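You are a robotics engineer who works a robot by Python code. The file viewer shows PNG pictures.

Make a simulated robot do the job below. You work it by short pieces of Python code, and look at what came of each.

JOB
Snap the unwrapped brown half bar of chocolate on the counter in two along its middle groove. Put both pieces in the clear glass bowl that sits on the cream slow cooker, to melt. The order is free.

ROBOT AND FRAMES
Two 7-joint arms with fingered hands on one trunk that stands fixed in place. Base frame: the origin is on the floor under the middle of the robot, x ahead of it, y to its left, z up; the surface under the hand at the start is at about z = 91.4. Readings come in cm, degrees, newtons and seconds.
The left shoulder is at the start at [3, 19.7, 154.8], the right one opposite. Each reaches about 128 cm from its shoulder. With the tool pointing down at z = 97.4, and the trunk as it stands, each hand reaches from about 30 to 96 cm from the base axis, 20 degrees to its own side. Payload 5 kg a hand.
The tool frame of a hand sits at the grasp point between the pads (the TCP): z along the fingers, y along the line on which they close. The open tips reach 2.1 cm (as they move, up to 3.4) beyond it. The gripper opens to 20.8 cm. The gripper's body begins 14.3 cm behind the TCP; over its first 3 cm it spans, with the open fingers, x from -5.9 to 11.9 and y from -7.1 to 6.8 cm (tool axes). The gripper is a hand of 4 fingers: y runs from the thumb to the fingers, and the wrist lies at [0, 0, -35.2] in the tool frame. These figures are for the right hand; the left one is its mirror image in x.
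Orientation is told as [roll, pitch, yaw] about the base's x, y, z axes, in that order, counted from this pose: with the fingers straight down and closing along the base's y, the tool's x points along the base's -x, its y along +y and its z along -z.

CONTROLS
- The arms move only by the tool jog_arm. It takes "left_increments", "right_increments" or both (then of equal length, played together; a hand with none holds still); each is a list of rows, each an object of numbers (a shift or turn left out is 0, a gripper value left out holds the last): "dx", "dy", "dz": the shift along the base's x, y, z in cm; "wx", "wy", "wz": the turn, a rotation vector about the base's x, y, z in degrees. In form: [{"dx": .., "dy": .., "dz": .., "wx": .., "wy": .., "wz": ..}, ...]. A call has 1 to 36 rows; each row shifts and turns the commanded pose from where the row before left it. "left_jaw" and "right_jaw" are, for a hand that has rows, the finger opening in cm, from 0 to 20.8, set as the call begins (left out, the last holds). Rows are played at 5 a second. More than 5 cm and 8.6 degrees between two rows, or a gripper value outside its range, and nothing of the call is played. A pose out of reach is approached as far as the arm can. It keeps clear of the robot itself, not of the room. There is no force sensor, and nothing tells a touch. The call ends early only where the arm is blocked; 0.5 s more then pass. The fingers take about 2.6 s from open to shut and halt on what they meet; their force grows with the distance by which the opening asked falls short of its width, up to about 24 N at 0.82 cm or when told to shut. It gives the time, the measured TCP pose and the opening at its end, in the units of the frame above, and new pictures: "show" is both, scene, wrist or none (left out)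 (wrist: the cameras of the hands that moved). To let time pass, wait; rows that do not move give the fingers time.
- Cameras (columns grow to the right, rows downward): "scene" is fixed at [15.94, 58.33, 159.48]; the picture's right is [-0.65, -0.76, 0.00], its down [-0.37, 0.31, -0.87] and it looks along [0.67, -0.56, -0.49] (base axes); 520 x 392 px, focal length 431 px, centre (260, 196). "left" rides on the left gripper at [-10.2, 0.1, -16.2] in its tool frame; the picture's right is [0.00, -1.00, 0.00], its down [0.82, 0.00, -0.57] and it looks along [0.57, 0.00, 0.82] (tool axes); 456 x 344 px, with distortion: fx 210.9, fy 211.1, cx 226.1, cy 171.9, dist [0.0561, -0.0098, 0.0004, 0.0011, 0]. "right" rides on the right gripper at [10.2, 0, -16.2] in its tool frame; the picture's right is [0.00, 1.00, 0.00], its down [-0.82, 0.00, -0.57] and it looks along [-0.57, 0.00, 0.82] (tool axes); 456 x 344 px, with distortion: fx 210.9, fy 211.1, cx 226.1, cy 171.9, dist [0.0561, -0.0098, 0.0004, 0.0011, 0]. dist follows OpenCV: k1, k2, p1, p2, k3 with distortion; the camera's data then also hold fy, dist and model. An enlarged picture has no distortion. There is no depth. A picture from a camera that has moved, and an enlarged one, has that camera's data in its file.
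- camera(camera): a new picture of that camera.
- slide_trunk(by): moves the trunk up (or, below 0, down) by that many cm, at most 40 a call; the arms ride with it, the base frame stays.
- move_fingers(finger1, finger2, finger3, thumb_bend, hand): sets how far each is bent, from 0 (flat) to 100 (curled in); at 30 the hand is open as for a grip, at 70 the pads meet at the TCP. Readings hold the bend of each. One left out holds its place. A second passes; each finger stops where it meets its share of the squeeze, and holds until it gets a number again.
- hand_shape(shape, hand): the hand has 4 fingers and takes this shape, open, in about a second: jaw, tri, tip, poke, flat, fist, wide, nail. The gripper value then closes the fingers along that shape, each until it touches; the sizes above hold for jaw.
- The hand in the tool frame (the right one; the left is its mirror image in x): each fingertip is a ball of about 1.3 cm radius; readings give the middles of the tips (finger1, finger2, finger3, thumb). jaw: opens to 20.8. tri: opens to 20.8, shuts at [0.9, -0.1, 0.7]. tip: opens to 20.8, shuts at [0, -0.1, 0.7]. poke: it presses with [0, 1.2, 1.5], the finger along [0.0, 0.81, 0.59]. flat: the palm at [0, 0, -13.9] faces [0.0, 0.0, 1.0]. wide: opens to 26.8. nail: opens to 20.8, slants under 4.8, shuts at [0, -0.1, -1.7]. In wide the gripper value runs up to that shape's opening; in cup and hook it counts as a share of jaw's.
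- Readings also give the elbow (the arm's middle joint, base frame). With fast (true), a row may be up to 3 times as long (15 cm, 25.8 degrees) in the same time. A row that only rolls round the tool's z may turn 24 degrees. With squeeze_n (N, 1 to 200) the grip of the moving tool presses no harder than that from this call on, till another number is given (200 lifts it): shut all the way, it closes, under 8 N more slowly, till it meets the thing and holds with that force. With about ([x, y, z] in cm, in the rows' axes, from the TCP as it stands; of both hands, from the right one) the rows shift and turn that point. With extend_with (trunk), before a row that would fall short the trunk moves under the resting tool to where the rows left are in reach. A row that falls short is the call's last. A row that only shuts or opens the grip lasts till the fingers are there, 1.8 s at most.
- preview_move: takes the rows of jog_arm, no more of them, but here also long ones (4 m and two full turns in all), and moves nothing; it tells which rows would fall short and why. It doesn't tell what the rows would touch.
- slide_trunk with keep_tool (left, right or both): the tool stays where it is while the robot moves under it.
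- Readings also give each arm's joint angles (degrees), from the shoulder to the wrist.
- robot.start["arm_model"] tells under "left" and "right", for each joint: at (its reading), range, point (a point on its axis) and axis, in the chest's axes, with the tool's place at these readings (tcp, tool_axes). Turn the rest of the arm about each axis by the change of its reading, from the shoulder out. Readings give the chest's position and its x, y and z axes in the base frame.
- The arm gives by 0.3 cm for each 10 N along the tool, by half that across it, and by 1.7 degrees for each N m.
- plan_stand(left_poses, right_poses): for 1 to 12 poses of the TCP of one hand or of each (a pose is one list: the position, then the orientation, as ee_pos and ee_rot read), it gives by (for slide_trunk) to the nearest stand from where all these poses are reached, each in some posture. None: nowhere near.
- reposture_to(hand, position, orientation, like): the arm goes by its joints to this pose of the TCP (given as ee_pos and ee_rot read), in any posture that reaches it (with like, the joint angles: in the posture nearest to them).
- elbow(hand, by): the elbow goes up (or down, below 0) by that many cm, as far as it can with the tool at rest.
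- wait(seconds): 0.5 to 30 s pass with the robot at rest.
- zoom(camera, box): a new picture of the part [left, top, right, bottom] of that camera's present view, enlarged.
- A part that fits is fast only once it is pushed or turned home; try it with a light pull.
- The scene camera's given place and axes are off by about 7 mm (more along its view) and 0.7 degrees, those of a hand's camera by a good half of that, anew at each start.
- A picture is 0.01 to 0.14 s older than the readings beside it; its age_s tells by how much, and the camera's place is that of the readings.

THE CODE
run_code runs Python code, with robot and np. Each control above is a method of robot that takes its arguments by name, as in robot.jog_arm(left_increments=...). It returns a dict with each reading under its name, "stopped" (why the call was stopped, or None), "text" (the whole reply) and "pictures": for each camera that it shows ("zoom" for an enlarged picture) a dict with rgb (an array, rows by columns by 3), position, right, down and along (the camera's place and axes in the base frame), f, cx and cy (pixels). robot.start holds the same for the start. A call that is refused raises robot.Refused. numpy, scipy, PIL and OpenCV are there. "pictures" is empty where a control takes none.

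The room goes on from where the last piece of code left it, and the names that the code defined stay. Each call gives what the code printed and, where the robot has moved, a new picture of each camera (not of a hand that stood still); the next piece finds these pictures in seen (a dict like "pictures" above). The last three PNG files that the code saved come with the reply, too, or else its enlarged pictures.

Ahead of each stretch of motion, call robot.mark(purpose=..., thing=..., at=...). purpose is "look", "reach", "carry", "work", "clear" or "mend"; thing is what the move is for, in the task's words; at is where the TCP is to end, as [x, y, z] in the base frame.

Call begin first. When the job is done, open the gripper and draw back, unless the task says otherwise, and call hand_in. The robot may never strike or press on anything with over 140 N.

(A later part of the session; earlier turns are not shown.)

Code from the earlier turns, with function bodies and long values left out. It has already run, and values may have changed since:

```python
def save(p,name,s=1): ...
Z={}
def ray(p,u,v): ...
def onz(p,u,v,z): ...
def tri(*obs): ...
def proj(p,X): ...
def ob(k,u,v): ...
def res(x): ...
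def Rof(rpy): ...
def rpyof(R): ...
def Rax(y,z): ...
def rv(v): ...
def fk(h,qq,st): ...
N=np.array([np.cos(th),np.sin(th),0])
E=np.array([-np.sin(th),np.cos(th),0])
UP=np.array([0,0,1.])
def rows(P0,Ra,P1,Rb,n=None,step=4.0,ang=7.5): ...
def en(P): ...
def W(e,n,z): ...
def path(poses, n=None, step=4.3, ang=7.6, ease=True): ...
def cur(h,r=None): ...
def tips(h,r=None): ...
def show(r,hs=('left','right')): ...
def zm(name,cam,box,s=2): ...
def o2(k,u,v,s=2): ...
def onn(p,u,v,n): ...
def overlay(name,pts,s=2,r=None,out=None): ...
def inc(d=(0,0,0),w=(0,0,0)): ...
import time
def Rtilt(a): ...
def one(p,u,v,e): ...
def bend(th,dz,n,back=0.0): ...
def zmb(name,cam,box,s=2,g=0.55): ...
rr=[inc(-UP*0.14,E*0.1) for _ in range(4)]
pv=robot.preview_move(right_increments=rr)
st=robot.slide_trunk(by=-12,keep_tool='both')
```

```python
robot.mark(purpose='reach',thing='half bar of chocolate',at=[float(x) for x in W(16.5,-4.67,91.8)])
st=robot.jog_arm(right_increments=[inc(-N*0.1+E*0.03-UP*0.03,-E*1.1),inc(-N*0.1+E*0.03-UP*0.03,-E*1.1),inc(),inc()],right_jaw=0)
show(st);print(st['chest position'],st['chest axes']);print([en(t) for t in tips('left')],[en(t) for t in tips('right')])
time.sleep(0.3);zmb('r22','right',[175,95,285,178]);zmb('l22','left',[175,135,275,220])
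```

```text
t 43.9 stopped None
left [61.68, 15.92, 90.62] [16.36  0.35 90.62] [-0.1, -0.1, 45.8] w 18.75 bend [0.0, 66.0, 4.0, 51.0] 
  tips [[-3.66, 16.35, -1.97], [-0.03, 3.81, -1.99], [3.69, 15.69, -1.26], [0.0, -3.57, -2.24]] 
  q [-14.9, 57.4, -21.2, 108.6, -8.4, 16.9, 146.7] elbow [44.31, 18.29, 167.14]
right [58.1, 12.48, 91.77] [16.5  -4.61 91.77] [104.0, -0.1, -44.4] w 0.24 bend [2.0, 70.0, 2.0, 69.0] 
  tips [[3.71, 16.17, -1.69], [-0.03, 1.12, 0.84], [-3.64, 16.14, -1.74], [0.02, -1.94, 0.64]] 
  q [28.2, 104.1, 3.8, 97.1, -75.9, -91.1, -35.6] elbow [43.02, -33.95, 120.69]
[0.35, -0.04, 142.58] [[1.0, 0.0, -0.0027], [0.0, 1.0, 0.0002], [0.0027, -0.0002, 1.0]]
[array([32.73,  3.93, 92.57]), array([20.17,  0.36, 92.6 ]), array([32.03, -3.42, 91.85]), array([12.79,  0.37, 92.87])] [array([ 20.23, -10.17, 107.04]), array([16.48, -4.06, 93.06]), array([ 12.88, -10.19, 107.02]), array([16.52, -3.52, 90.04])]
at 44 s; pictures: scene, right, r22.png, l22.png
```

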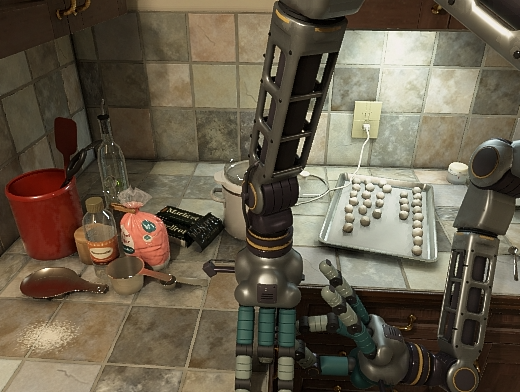

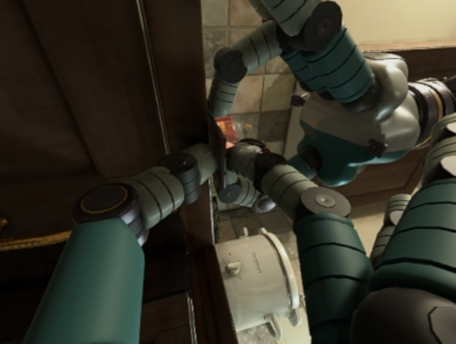

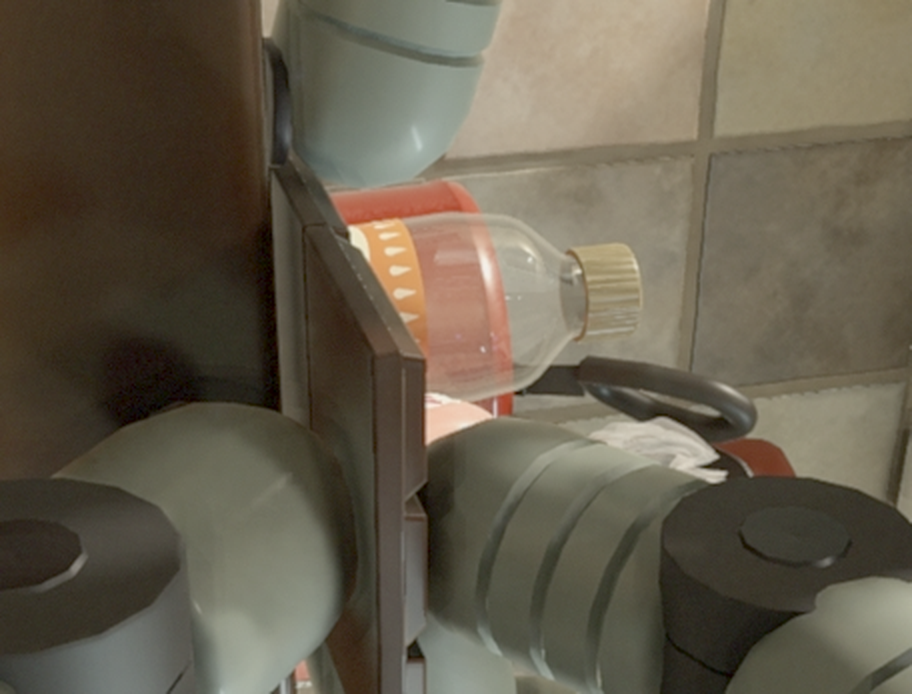

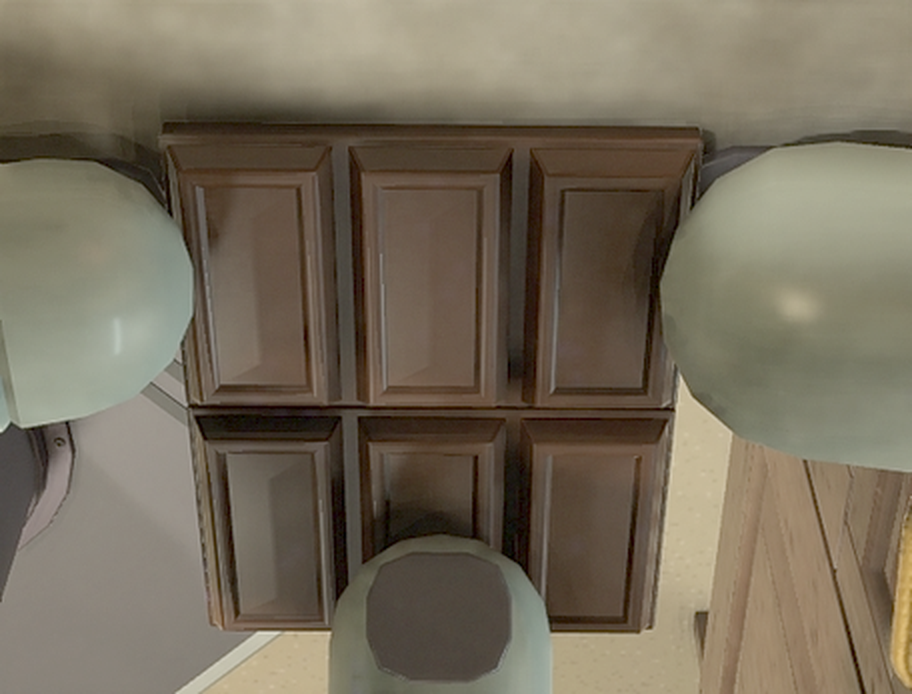

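```python
def push(th,dz,n,back=0.0):
    P0,Ra=cur('right');C=P0+Ra@np.array([0,0,0.7]);ps=[]
    for i in range(n+1):
        Rk=rv(-E*th*i/n);ps.append((C+Rk@(P0-C)-UP*dz*i/n-N*back*i/n,Rk@Ra))
    out=[]
    for a,b in zip(ps[:-1],ps[1:]): out+=rows(*a,*b,n=1)
    return out
robot.mark(purpose='work',thing='half bar of chocolate',at=[float(x) for x in W(16.5,-4.6,89.7)])
rr=push(7,1.9,8);lr=[inc(-UP*0.1) for _ in range(5)]+[inc()]*3
pv=robot.preview_move(left_increments=lr,right_increments=rr);print(pv['text'])
if 'every row is in reach' in pv['text']:
    st=robot.jog_arm(left_increments=lr,right_increments=rr)
    show(st);print(st['chest position'],st['chest axes']);print([en(t) for t in tips('left')],[en(t) for t in tips('right')])
    time.sleep(0.4);zmb('r23','right',[175,95,285,178]);zmb('l23','left',[175,135,275,220]);zm('s23','scene',[225,280,365,385])
```

```text
every row is in reach
left fingertips at the last pose, as now bent (base frame): [[52.5, 30.2, 91.2], [58.9, 18.7, 91.2], [47.8, 24.4, 90.5], [64.2, 13.6, 91.4]]
right fingertips at the last pose, as now bent (base frame): [[50.3, 9.9, 104.2], [58.3, 12.8, 91.1], [55.5, 4.7, 104.2], [58.9, 13.4, 88.2]]
t 46.0 stopped None
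left [61.64, 15.95, 90.54] [16.41  0.35 90.54] [0.0, -0.4, 45.8] w 18.77 bend [0.0, 66.0, 4.0, 51.0] 
  tips [[-3.66, 16.35, -1.97], [0.02, 3.92, -2.08], [3.66, 15.74, -1.36], [0.01, -3.48, -2.32]] 
  q [-15.1, 57.7, -21.4, 108.6, -8.3, 16.5, 146.8] elbow [44.39, 18.34, 167.31]
right [58.06, 12.57, 90.4] [16.59 -4.57 90.4 ] [111.8, 0.1, -44.4] w 0.25 bend [25.0, 70.0, 25.0, 70.0] 
  tips [[3.75, 12.48, 0.51], [0.0, 1.39, 0.89], [-3.65, 12.48, 0.6], [-0.07, -1.34, 0.32]] 
  q [29.1, 110.8, 3.9, 85.7, -80.9, -96.1, -31.0] elbow [41.06, -31.98, 115.9]
[0.32, -0.02, 142.63] [[1.0, 0.0, -0.0018], [0.0, 1.0, 0.0004], [0.0018, -0.0004, 1.0]]
[array([32.78,  3.91, 92.54]), array([20.33,  0.29, 92.62]), array([32.13, -3.4 , 91.87]), array([12.93,  0.34, 92.86])] [array([ 20.32,  -8.74, 102.18]), array([16.59, -4.26, 92.02]), array([ 12.92,  -8.64, 102.2 ]), array([16.53, -3.78, 89.27])]
at 46 s; pictures: scene, right, r23.png, l23.png, s23.png
```

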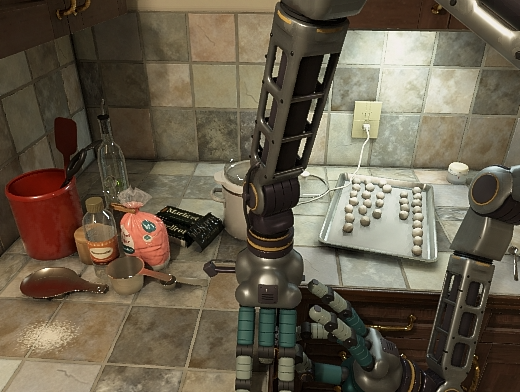

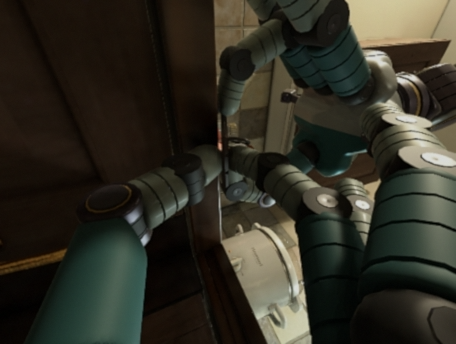

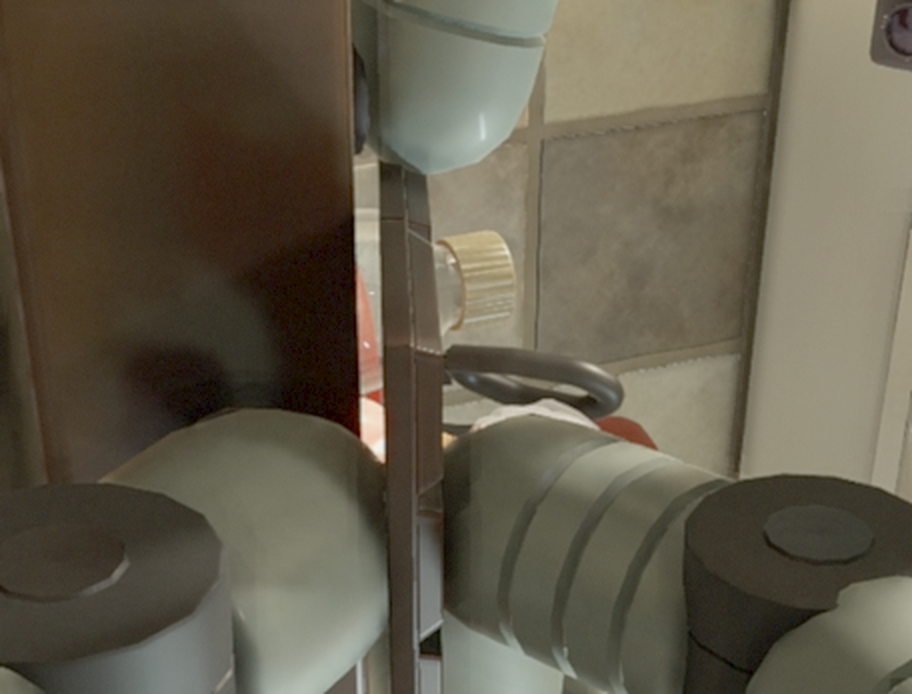

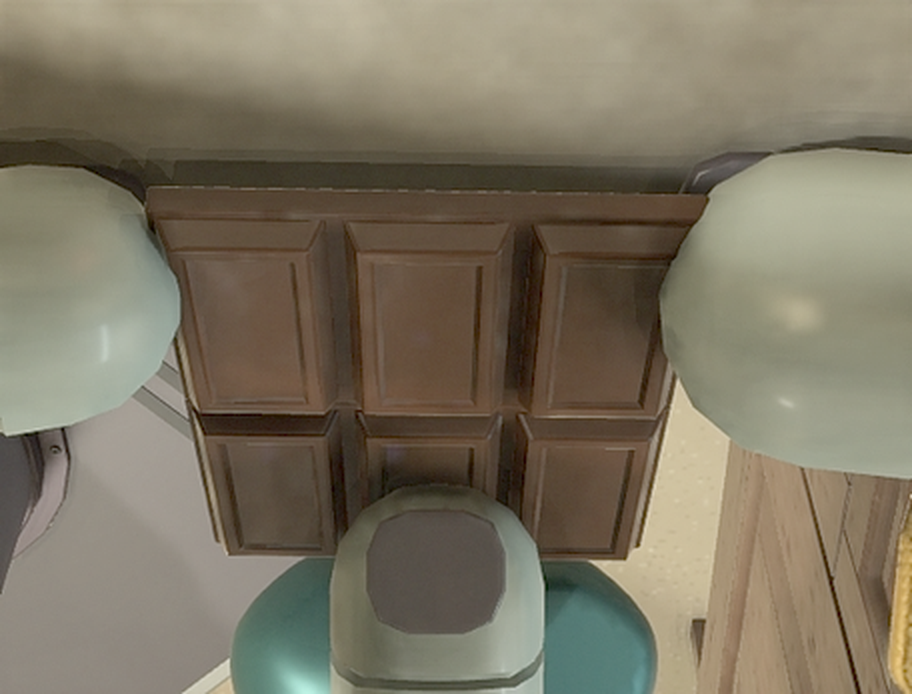

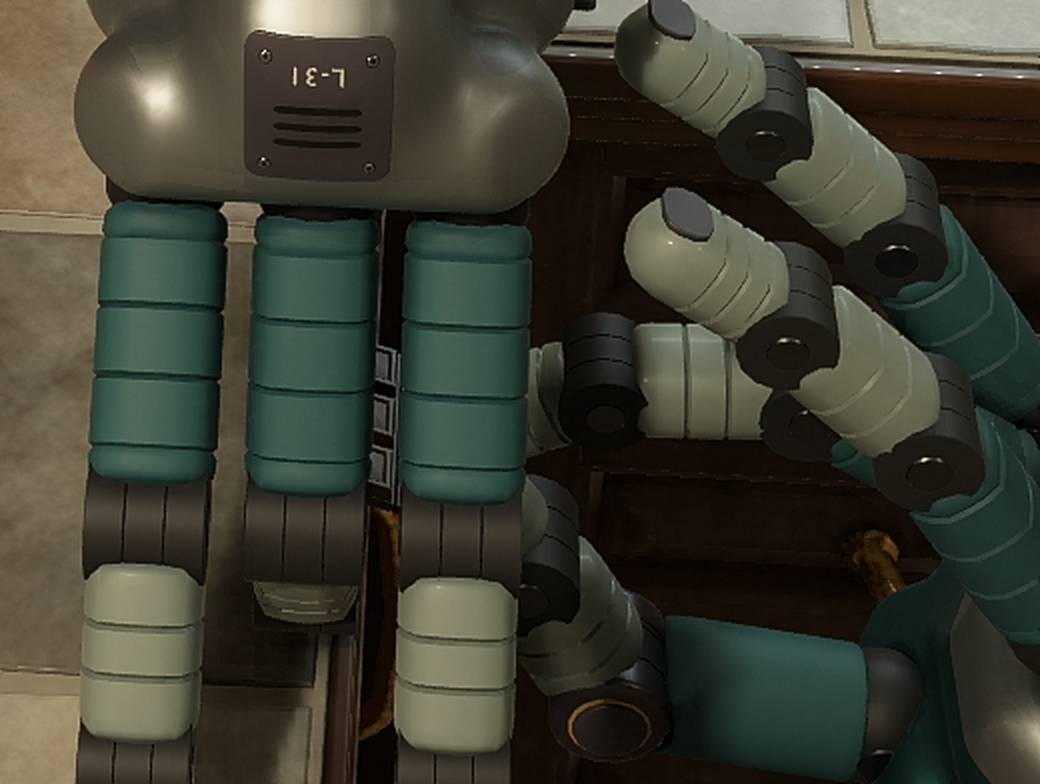

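```python
robot.mark(purpose='mend',thing='half bar of chocolate',at=[float(x) for x in W(16.5,0.9,92.0)])
rr=push(-5,-1.75,5);lr=[inc(),inc(UP*0.35),inc(UP*0.5),inc(UP*0.5),inc(UP*0.45)]
st=robot.jog_arm(left_increments=lr,right_increments=rr)
show(st);print(st['chest position'],st['chest axes']);print([en(t) for t in tips('left')],[en(t) for t in tips('right')])
time.sleep(0.4);zmb('r24','right',[175,95,285,178]);zmb('l24','left',[175,135,275,220])
```

```text
t 47.5 stopped None
left [61.6, 16.0, 91.09] [16.47  0.36 91.09] [0.1, -0.1, 45.7] w 18.95 bend [0.0, 65.0, 3.0, 51.0] 
  tips [[-3.75, 16.51, -2.04], [0.06, 3.88, -1.8], [3.66, 15.74, -1.36], [0.08, -3.76, -2.08]] 
  q [-15.3, 56.8, -21.4, 109.2, -8.0, 17.0, 146.4] elbow [43.96, 18.53, 167.66]
right [57.97, 12.32, 91.55] [16.48 -4.81 91.55] [105.7, -0.1, -44.5] w 0.22 bend [25.0, 70.0, 25.0, 69.0] 
  tips [[3.75, 12.48, 0.51], [0.01, 1.28, 0.81], [-3.65, 12.48, 0.6], [-0.01, -1.54, 0.5]] 
  q [28.7, 105.4, 3.7, 95.2, -77.3, -92.4, -35.0] elbow [42.43, -34.15, 119.6]
[0.52, 0.05, 142.73] [[1.0, 0.0, -0.0038], [0.0, 1.0, 0.0001], [0.0038, -0.0001, 1.0]]
[array([32.99,  4.04, 93.17]), array([20.35,  0.28, 92.9 ]), array([32.2 , -3.36, 92.47]), array([12.71,  0.29, 93.16])] [array([ 20.25,  -7.7 , 103.7 ]), array([16.5 , -4.38, 93.  ]), array([ 12.85,  -7.61, 103.73]), array([16.47, -3.92, 90.2 ])]
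at 47 s; pictures: scene, right, left, r24.png, l24.png
```

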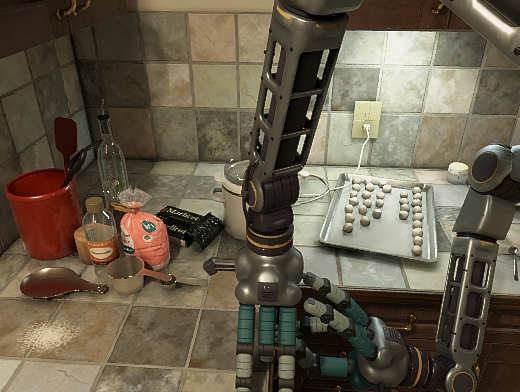

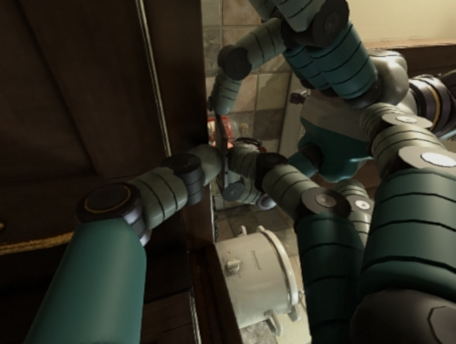

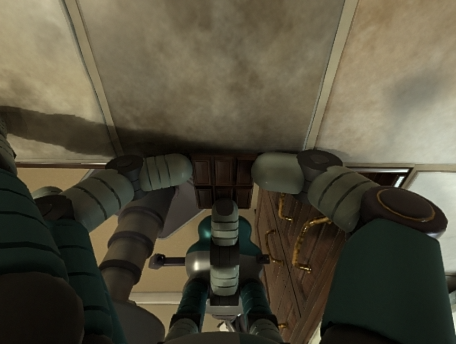

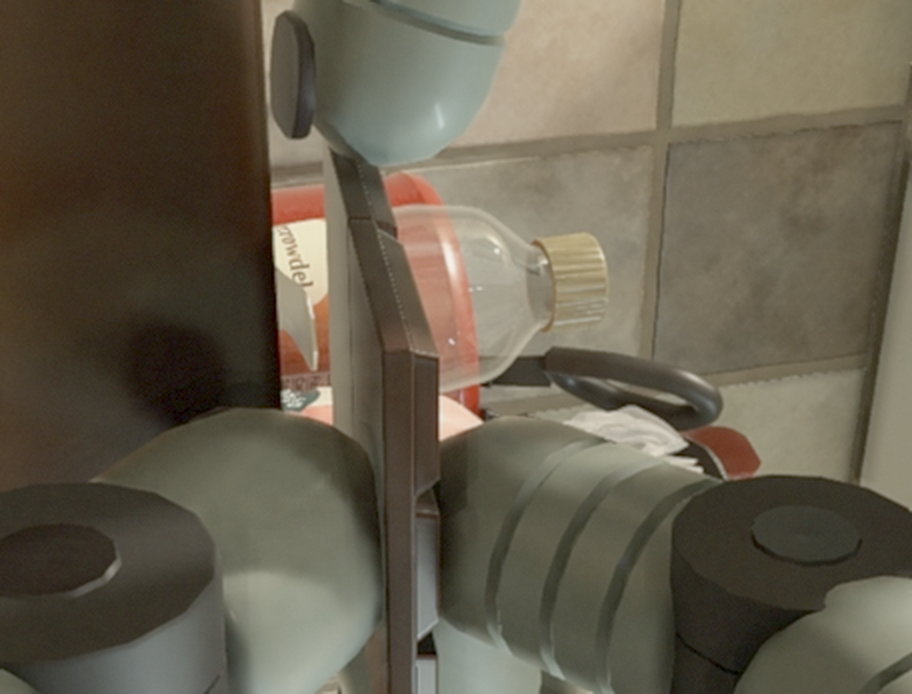

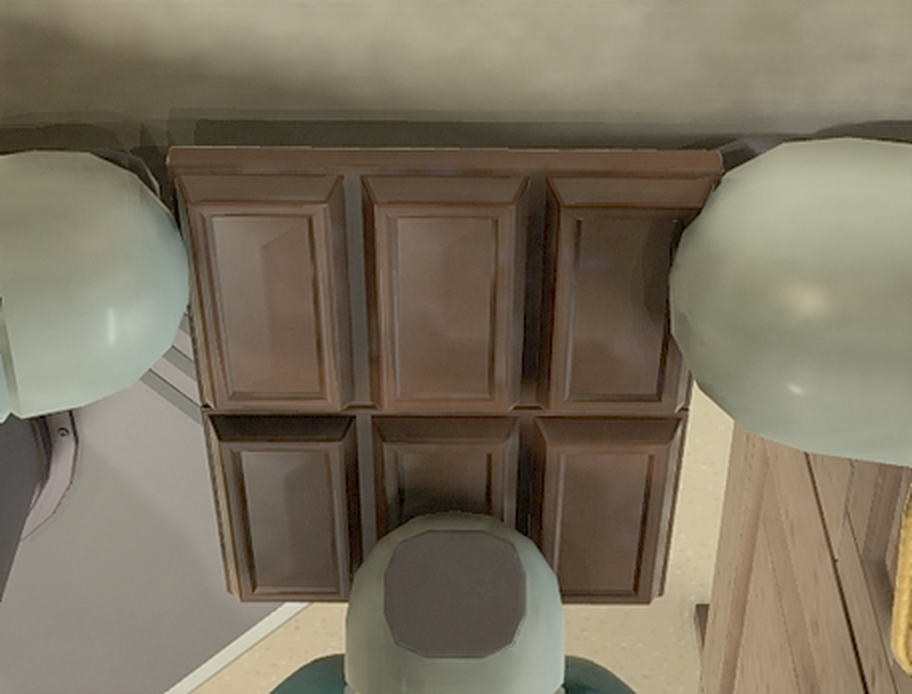

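```python
st=robot.jog_arm(left_increments=[inc(UP*0.7),inc(UP*0.9),inc(UP*0.8+N*0.1),inc(UP*0.4+N*0.15)],left_jaw=5.5,squeeze_n=200)
show(st);print(st['chest position'],st['chest axes']);print([en(t) for t in tips('left')],[en(t) for t in tips('right')])
time.sleep(0.4);zmb('r25','right',[175,85,305,183]);zmb('l25','left',[165,125,285,216])
```

```text
t 48.8 stopped None
left [61.75, 16.46, 93.71] [16.69  0.79 93.71] [0.1, -0.1, 45.7] w 5.38 bend [0.0, 62.0, 3.0, 49.0] 
  tips [[-3.75, 16.51, -2.04], [0.01, 4.0, -0.91], [3.73, 15.7, -1.26], [0.04, -4.16, -1.1]] 
  q [-16.3, 54.0, -22.0, 109.9, -7.7, 19.2, 145.8] elbow [43.0, 19.0, 169.77]
right [58.03, 12.45, 91.56] [16.53 -4.68 91.56] [106.2, 0.0, -44.6] w 0.22 bend [25.0, 70.0, 25.0, 69.0] 
  tips [[3.75, 12.48, 0.51], [0.01, 1.28, 0.81], [-3.65, 12.48, 0.6], [-0.01, -1.54, 0.5]] 
  q [28.6, 105.6, 3.8, 94.9, -77.4, -92.6, -34.9] elbow [42.85, -33.76, 119.56]
[0.53, 0.07, 142.74] [[1.0, 0.0, -0.004], [0.0, 1.0, 0.0], [0.004, 0.0, 1.0]]
[array([33.21,  4.48, 95.79]), array([20.69,  0.76, 94.63]), array([32.37, -3.  , 94.99]), array([12.53,  0.76, 94.8 ])] [array([ 20.29,  -7.66, 103.69]), array([16.54, -4.26, 93.02]), array([ 12.89,  -7.59, 103.71]), array([16.52, -3.77, 90.22])]
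at 49 s; pictures: scene, left, r25.png, l25.png
```

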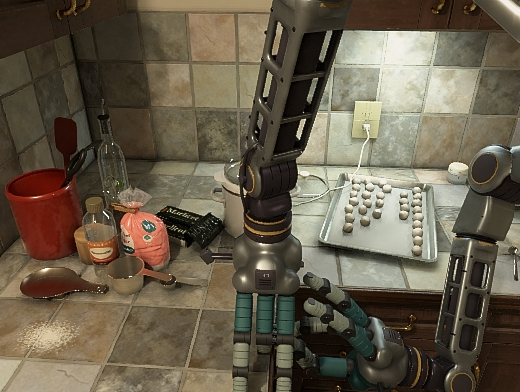

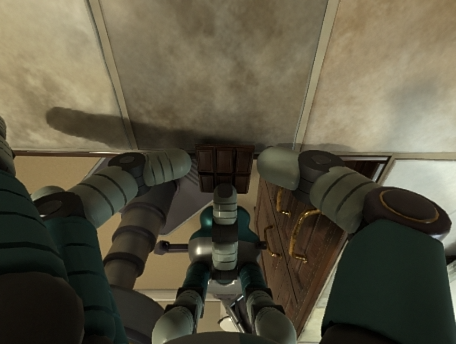

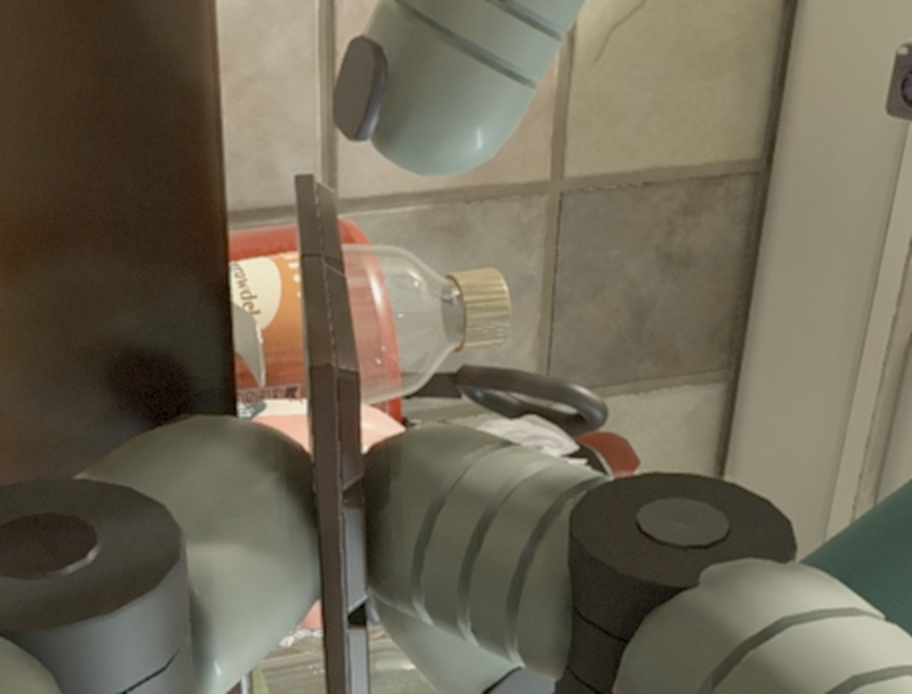

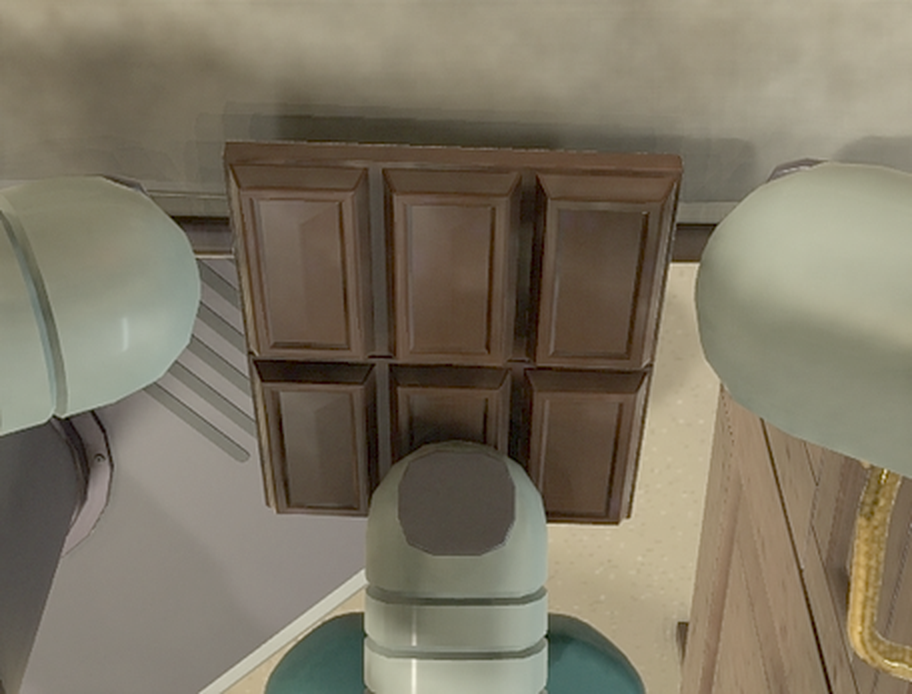

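```python
for k,pts in [('r25',[(296,177),(303,256),(311,368)]),('r22',[(304,227),(374,356)]),('r15',[(372,219),(439,347)]),('r23',[(381,219),(385,347)])]:
    print(k,[en(one(*o2(k,*uv),19.25)) for uv in pts])
for k,uv in [('r25',(226,256)),('r22',(274,227)),('r15',(356,219)),('r23',(355,219))]: print(k,'trim',en(onn(*o2(k,*uv),-1.3)))
for uv in [(210,216),(700,225),(210,256),(690,262)]: print('edge',en(onz(*o2('l25',*uv),91.2)))
for uv,z in [((226,157),93.2),((682,168),93.2),((250,354),92.45),((653,366),92.45),((267,505),91.7),((632,513),91.7)]: print('bar',en(onz(*o2('l25',*uv),z)))
print('left tips px',[proj(Z['l25'],t)*2 for t in tips('left')[[1,3]]])
```

```text
r25 [array([19.25,  0.93, 92.28]), array([19.25, -2.1 , 91.61]), array([19.25, -5.37, 90.88])]
r22 [array([19.25, -1.9 , 91.11]), array([19.25, -5.27, 91.14])]
r15 [array([19.25, -1.02, 91.07]), array([19.25, -4.49, 91.1 ])]
r23 [array([19.25, -1.61, 90.93]), array([19.25, -4.79, 89.79])]
r25 trim [19.05 -1.3  90.74]
r22 trim [19.05 -1.3  90.87]
r15 trim [19.37 -1.3  90.84]
r23 trim [19.17 -1.3  90.72]
edge [19.94  0.2  91.2 ]
edge [13.34  0.12 91.2 ]
edge [19.99 -0.43 91.2 ]
edge [13.42 -0.47 91.2 ]
bar [19.33  2.15 93.2 ]
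bar [13.96  2.05 93.2 ]
bar [19.36 -1.19 92.45]
bar [13.98 -1.34 92.45]
bar [19.41 -4.44 91.7 ]
bar [13.98 -4.55 91.7 ]
left tips px [array([102.36, 321.47]), array([813.33, 335.03])]
at 49 s; pictures: none, as the robot has not moved
```

```python
robot.mark(purpose='work',thing='half bar of chocolate',at=[float(x) for x in W(16.5,1.15,91.4)])
lr=[inc(N*0.15-E*0.06),inc(N*0.15-E*0.06),inc(N*0.1),inc(-UP*0.4),inc(-UP*0.55),inc(-UP*0.55),inc(-UP*0.55),inc(-UP*0.5),inc(-UP*0.4)]
rr=[inc(N*0.2),inc(N*0.25),inc(N*0.2)]+[inc()]*6
st=robot.jog_arm(left_increments=lr,right_increments=rr,left_jaw=1.0)
show(st);print(st['chest position'],st['chest axes']);print([en(t) for t in tips('left')],[en(t) for t in tips('right')])
time.sleep(0.4);zmb('r26','right',[175,85,305,183]);zmb('l26','left',[165,125,285,216]);zm('s26','scene',[225,280,365,385])
```

```text
t 51.1 stopped None
left [62.48, 16.28, 91.39] [16.04  1.17 91.39] [0.3, -0.2, 45.7] w 0.79 bend [3.0, 75.0, 1.0, 88.0] 
  tips [[-3.69, 15.9, -1.54], [0.04, 1.23, -1.79], [3.71, 16.19, -1.77], [0.04, -1.77, -2.04]] 
  q [-15.5, 56.9, -21.9, 108.0, -7.0, 18.1, 145.3] elbow [44.27, 18.24, 167.68]
right [58.47, 12.95, 91.57] [16.57 -4.01 91.57] [105.8, 0.1, -44.5] w 0.29 bend [25.0, 70.0, 25.0, 69.0] 
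  tips [[3.75, 12.48, 0.51], [0.02, 1.21, 0.78], [-3.65, 12.48, 0.6], [-0.04, -1.5, 0.38]] 
  q [28.3, 105.6, 4.2, 94.6, -76.9, -91.9, -34.6] elbow [42.74, -33.47, 119.82]
[0.48, 0.02, 142.75] [[1.0, 0.0, -0.0035], [0.0, 1.0, 0.0003], [0.0035, -0.0003, 1.0]]
[array([31.95,  4.8 , 93.03]), array([17.26,  1.12, 93.19]), array([32.21, -2.6 , 93.23]), array([14.26,  1.13, 93.42])] [array([ 20.3 ,  -6.92, 103.72]), array([16.59, -3.59, 92.95]), array([ 12.9 ,  -6.83, 103.74]), array([16.53, -3.24, 90.23])]
at 51 s; pictures: scene, right, left, r26.png, l26.png, s26.png
```

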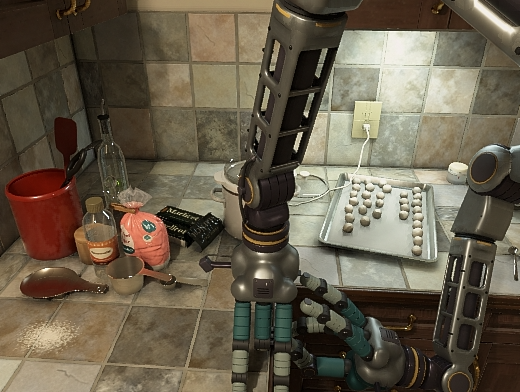

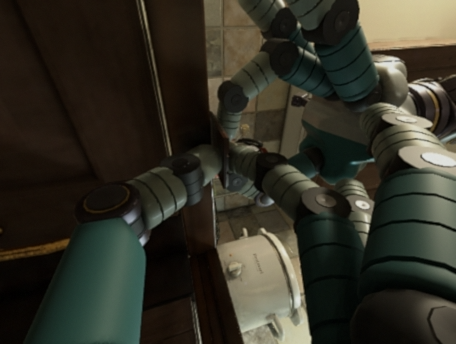

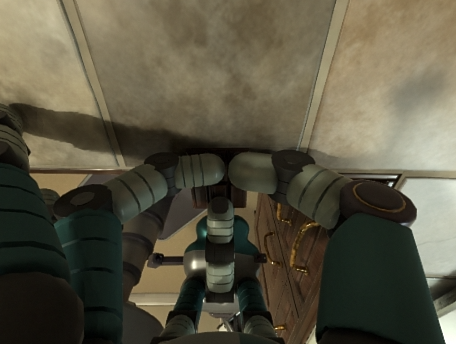

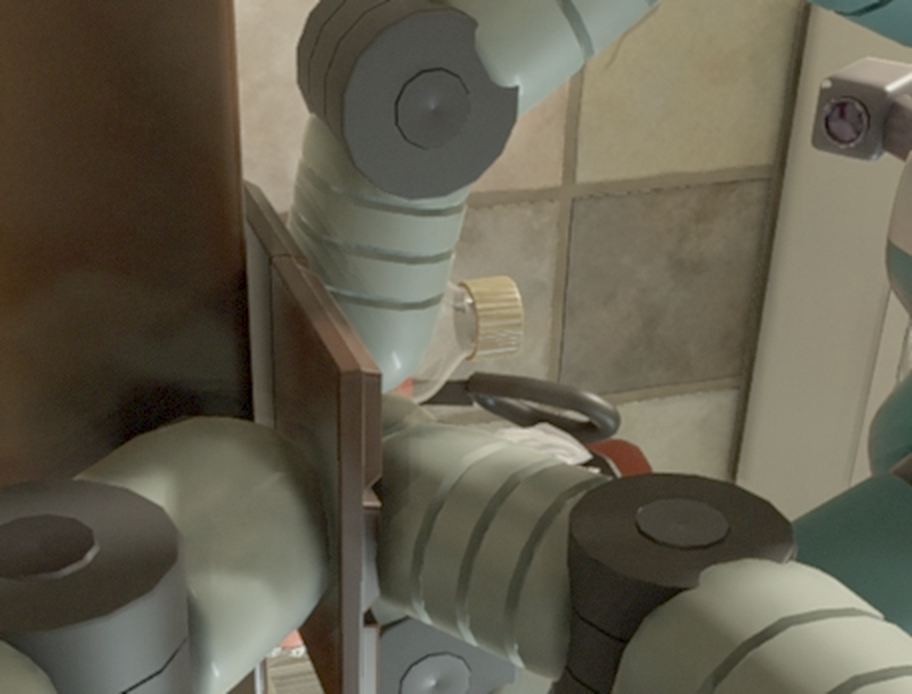

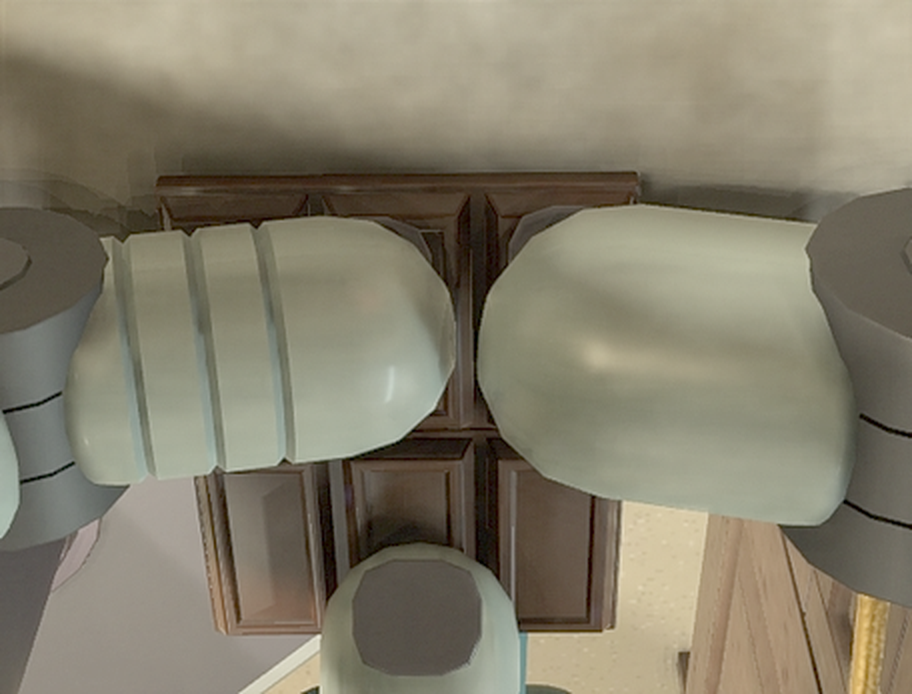

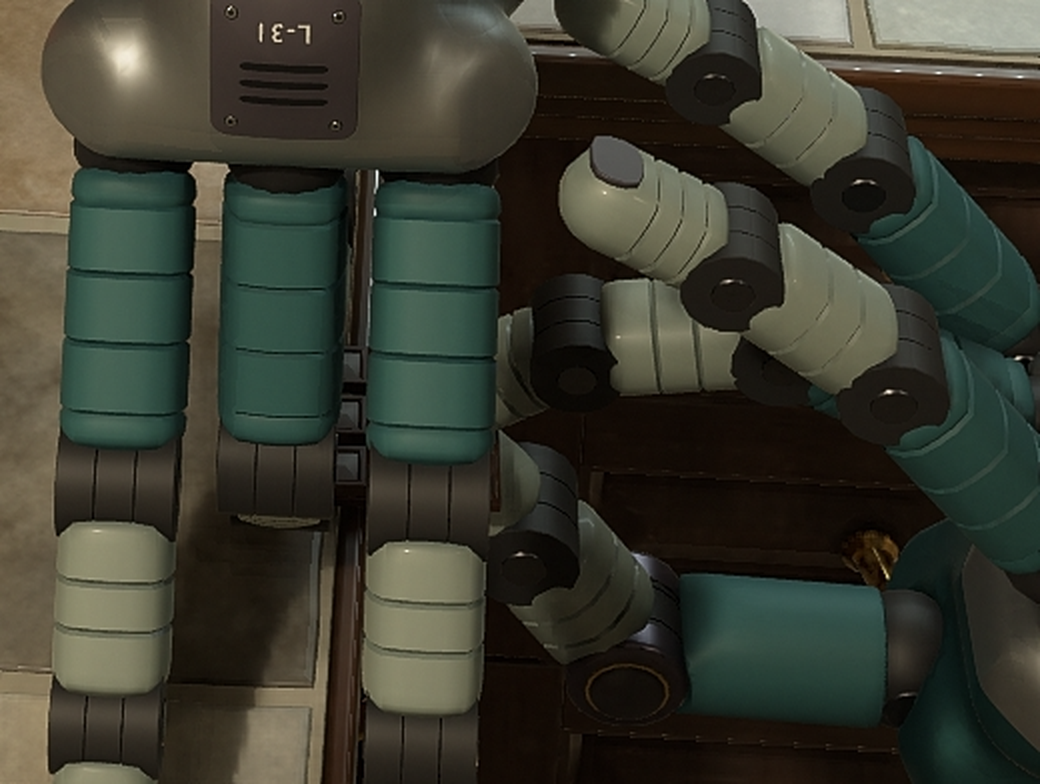

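```python
robot.mark(purpose='work',thing='half bar of chocolate',at=[float(x) for x in W(16.5,-4.05,89.7)])
rr=[inc()]+push(6,1.9,8,back=0.05);lr=[inc(-UP*0.22) for _ in range(6)]+[inc()]*3
pv=robot.preview_move(left_increments=lr,right_increments=rr);print(pv['text'])
if 'every row is in reach' in pv['text']:
    st=robot.jog_arm(left_increments=lr,right_increments=rr)
    show(st);print(st['chest position'],st['chest axes']);print([en(t) for t in tips('left')],[en(t) for t in tips('right')])
    time.sleep(0.4);zmb('r27','right',[175,85,305,183]);zmb('l27','left',[165,125,285,216]);zm('s27','scene',[225,280,365,385])
```

```text
every row is in reach
left fingertips at the last pose, as now bent (base frame): [[53.4, 30.2, 91.0], [61.3, 17.3, 91.3], [48.0, 25.2, 91.3], [63.5, 15.2, 91.6]]
right fingertips at the last pose, as now bent (base frame): [[53.0, 12.6, 101.4], [58.7, 13.2, 91.0], [58.3, 7.4, 101.4], [59.2, 13.7, 88.3]]
t 53.4 stopped None
left [62.53, 16.31, 91.5] [16.03  1.23 91.5 ] [-0.5, -0.4, 45.7] w 1.0 bend [0.0, 74.0, 0.0, 60.0] 
  tips [[-3.62, 16.36, -1.97], [-0.05, 1.47, -1.68], [3.73, 16.4, -1.95], [0.01, -1.86, -2.02]] 
  q [-14.7, 56.8, -21.4, 107.9, -6.8, 17.4, 144.6] elbow [44.14, 18.94, 166.99]
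right [58.5, 13.04, 90.39] [16.61 -3.93 90.39] [113.1, 0.1, -44.7] w 0.13 bend [25.0, 66.0, 25.0, 74.0] 
  tips [[3.75, 12.48, 0.51], [0.02, 2.23, 1.04], [-3.65, 12.48, 0.6], [0.0, -0.51, 0.07]] 
  q [28.8, 111.9, 4.7, 83.5, -81.3, -96.6, -30.1] elbow [40.54, -31.39, 115.43]
[0.0, -0.01, 142.74] [[1.0, 0.0, -0.0001], [0.0, 1.0, 0.0008], [0.0001, -0.0008, 1.0]]
[array([32.42,  4.78, 93.35]), array([17.51,  1.26, 93.17]), array([32.43, -2.57, 93.28]), array([14.18,  1.21, 93.54])] [array([ 20.35,  -8.34, 102.08]), array([16.62, -3.85, 92.85]), array([ 12.95,  -8.29, 102.1 ]), array([16.61, -3.66, 89.95])]
at 53 s; pictures: scene, right, r27.png, l27.png, s27.png
```

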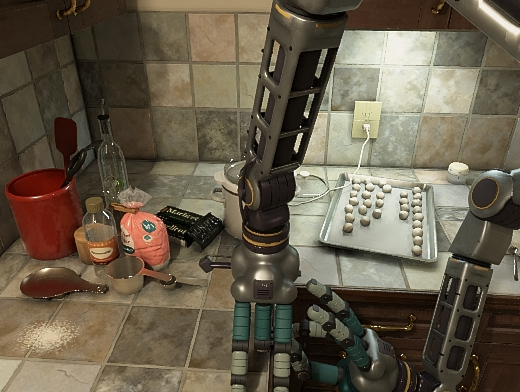

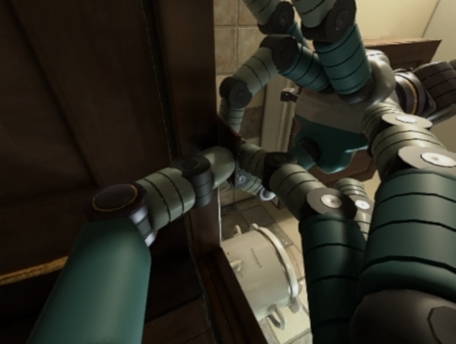

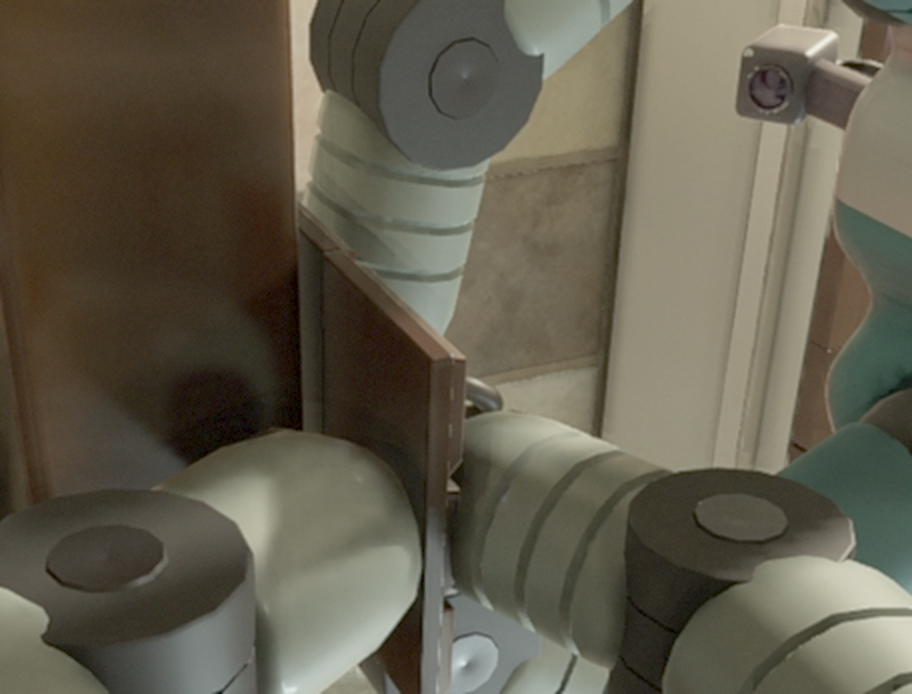

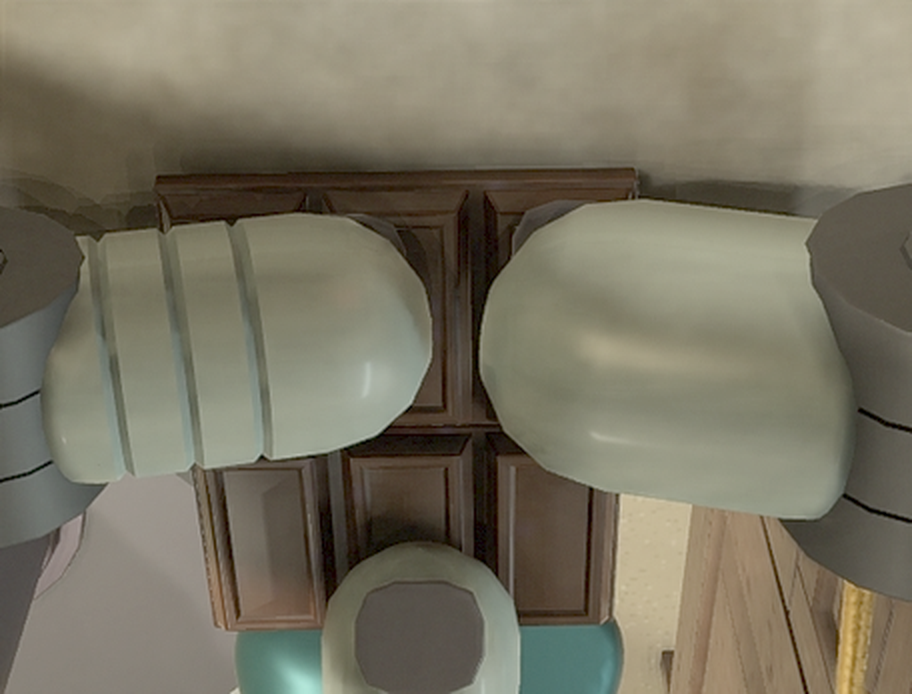

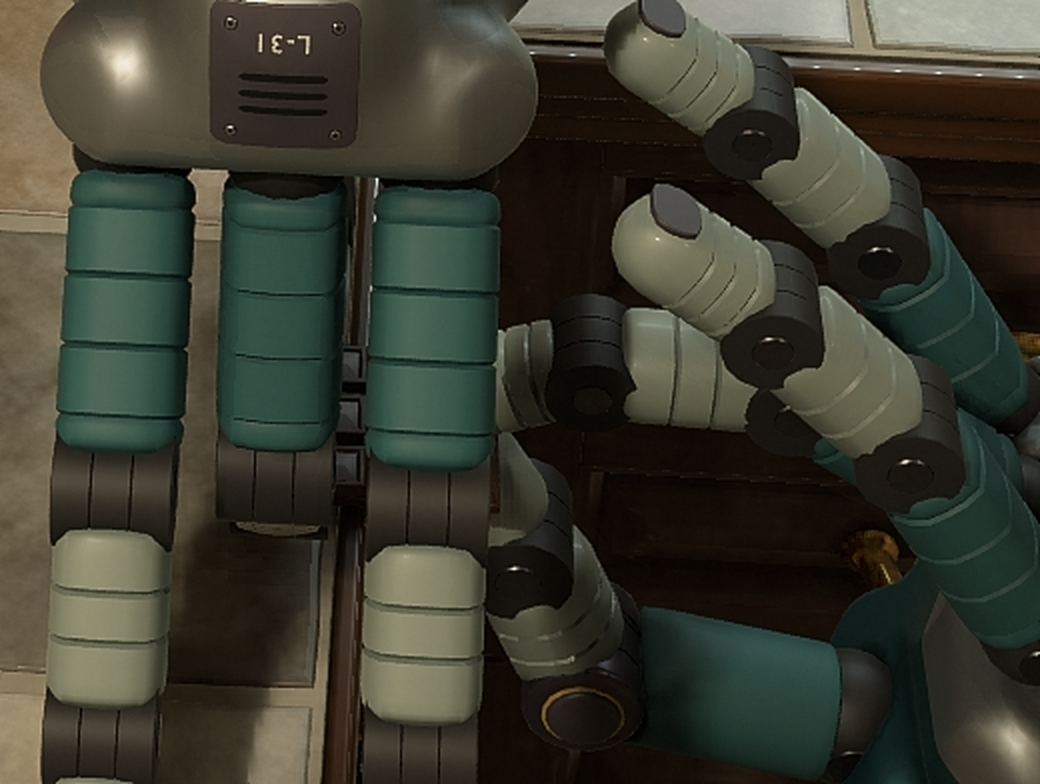

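```python
zmb('r27b','right',[200,108,270,161]);zmb('l27b','left',[185,160,265,220])
D={'r14':[(419,216),(475,342),(399,216)],'r15':[(372,219),(439,347),(356,219)],'r18':[(386,215),(450,343),(353,215)],'r19':[(432,209),(496,335),(396,209)],'r22':[(304,227),(374,356),(274,227)],'r23':[(381,219),(385,347),(355,219)],'r26':[(272,256),(341,372),(246,256)],'r27':[(325,252),(431,360),(298,252)]}
for k,(g,e_,t) in D.items():
    G_=en(one(*o2(k,*g),19.25));E_=en(one(*o2(k,*e_),19.25));T_=en(onn(*o2(k,*t),-1.15))
    print(k,'groove n %.2f dz %.2f | end n %.2f dz %.2f | tilt %.1f | trim z %.2f'%(G_[1],G_[2]-T_[2],E_[1],E_[2]-T_[2],np.degrees(np.arctan2(G_[2]-E_[2],G_[1]-E_[1])),T_[2]))
```

```text
r14 groove n -1.20 dz 0.22 | end n -4.56 dz 0.05 | tilt 2.9 | trim z 90.89
r15 groove n -1.02 dz 0.21 | end n -4.49 dz 0.24 | tilt -0.5 | trim z 90.86
r18 groove n -1.66 dz 0.30 | end n -5.11 dz 0.29 | tilt 0.1 | trim z 90.87
r19 groove n -1.75 dz 0.31 | end n -5.17 dz 0.25 | tilt 1.0 | trim z 90.79
r22 groove n -1.90 dz 0.22 | end n -5.27 dz 0.25 | tilt -0.5 | trim z 90.89
r23 groove n -1.61 dz 0.15 | end n -4.79 dz -0.99 | tilt 19.8 | trim z 90.78
r26 groove n -0.93 dz 0.40 | end n -4.63 dz 0.36 | tilt 0.6 | trim z 90.81
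r27 groove n -1.20 dz 0.36 | end n -4.73 dz 0.24 | tilt 2.0 | trim z 90.76
at 53 s; pictures: r27b.png, l27b.png
```

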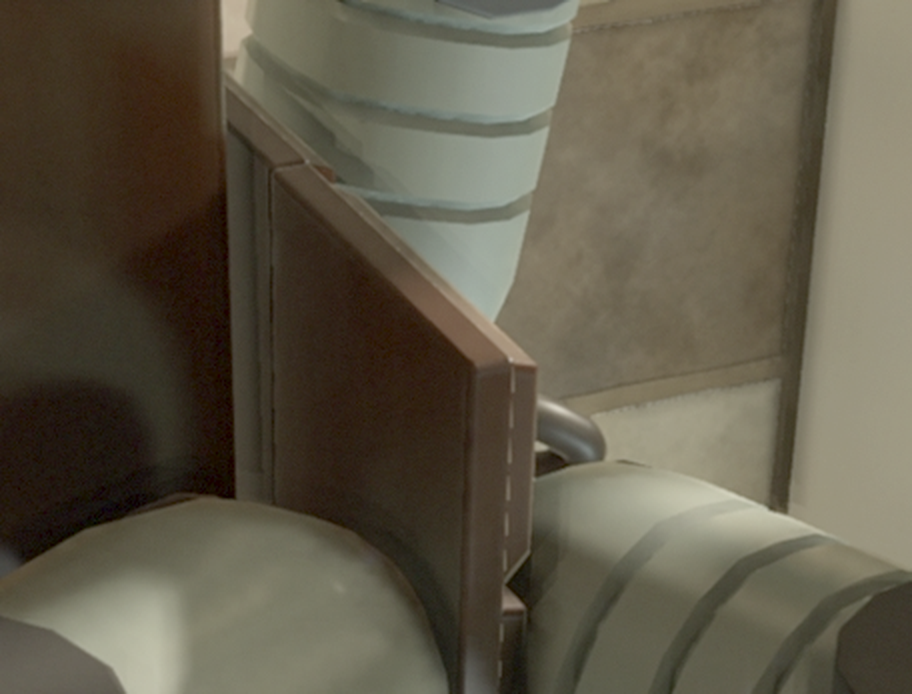

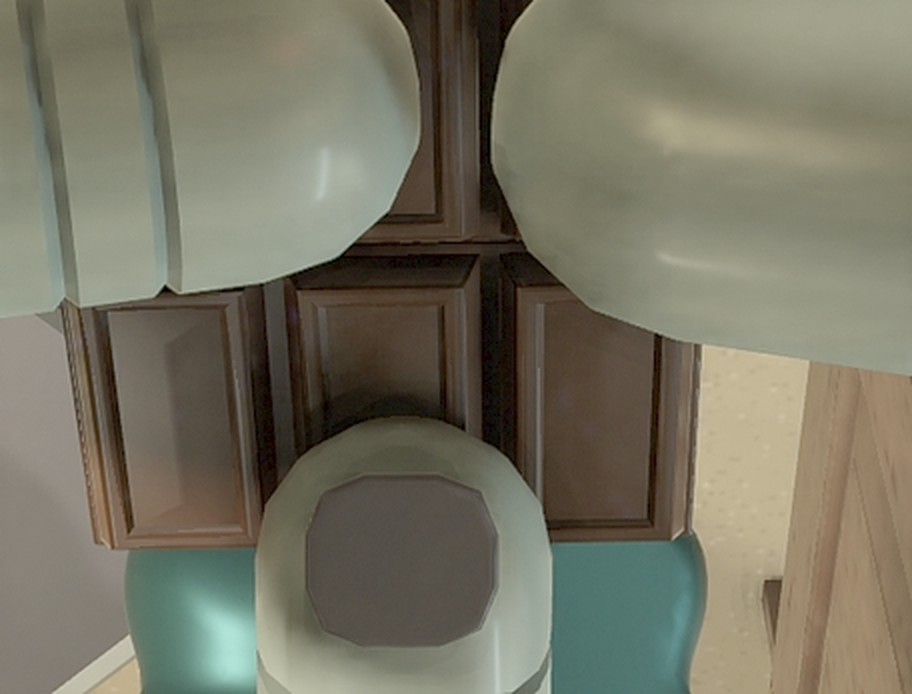

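```python
def push2(th,dz,n,c,back=0.0):
    P0,Ra=cur('right');C=P0+Ra@np.array(c);ps=[]
    for i in range(n+1):
        Rk=rv(-E*th*i/n);ps.append((C+Rk@(P0-C)-UP*dz*i/n-N*back*i/n,Rk@Ra))
    out=[]
    for a,b in zip(ps[:-1],ps[1:]): out+=rows(*a,*b,n=1)
    return out
robot.mark(purpose='work',thing='half bar of chocolate',at=[float(x) for x in W(16.5,-3.8,89.0)])
rr=push2(6,0.9,6,[0,2.2,1.0],back=0.1);lr=[inc(UP*0.07) for _ in range(3)]+[inc()]*3
pv=robot.preview_move(left_increments=lr,right_increments=rr);print(pv['text'])
if 'every row is in reach' in pv['text']:
    st=robot.jog_arm(left_increments=lr,right_increments=rr)
    show(st);print(st['chest position'],st['chest axes']);print([en(t) for t in tips('left')],[en(t) for t in tips('right')])
    time.sleep(0.4);zmb('r28','right',[175,85,305,183]);zmb('l28','left',[165,125,285,216]);zm('s28','scene',[225,280,365,385])
```

```text
every row is in reach
left fingertips at the last pose, as now bent (base frame): [[53.1, 30.6, 91.7], [61.1, 17.5, 91.5], [47.9, 25.3, 91.7], [63.5, 15.2, 91.7]]
right fingertips at the last pose, as now bent (base frame): [[52.2, 11.9, 100.0], [58.6, 13.1, 91.1], [57.5, 6.7, 100.0], [58.8, 13.3, 88.2]]
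t 55.1 stopped None
left [62.52, 16.26, 91.7] [16.    1.19 91.7 ] [-0.4, -0.4, 45.6] w 1.15 bend [0.0, 73.0, 0.0, 59.0] 
  tips [[-3.62, 16.36, -1.97], [0.06, 1.87, -1.52], [3.73, 16.4, -1.95], [0.04, -2.19, -1.82]] 
  q [-15.0, 56.8, -21.6, 107.5, -6.7, 18.1, 144.8] elbow [44.02, 18.87, 167.61]
right [58.7, 13.13, 89.89] [16.53 -3.72 89.89] [119.1, -0.1, -44.5] w 0.0 bend [25.0, 64.0, 25.0, 76.0] 
  tips [[3.75, 12.48, 0.51], [0.05, 2.55, 1.38], [-3.65, 12.48, 0.6], [-0.03, 0.13, -0.18]] 
  q [28.7, 116.9, 5.4, 74.1, -84.2, -100.5, -26.3] elbow [38.73, -29.26, 112.35]
[-0.01, -0.03, 142.74] [[1.0, -0.0001, 0.0001], [0.0001, 1.0, 0.0009], [-0.0001, -0.0009, 1.0]]
[array([32.38,  4.76, 93.58]), array([17.88,  1.11, 93.21]), array([32.41, -2.59, 93.51]), array([13.82,  1.14, 93.53])] [array([ 20.3 ,  -9.35, 101.04]), array([16.58, -3.76, 92.79]), array([ 12.9 ,  -9.27, 101.09]), array([16.5 , -3.94, 89.92])]
at 55 s; pictures: scene, right, r28.png, l28.png, s28.png
```

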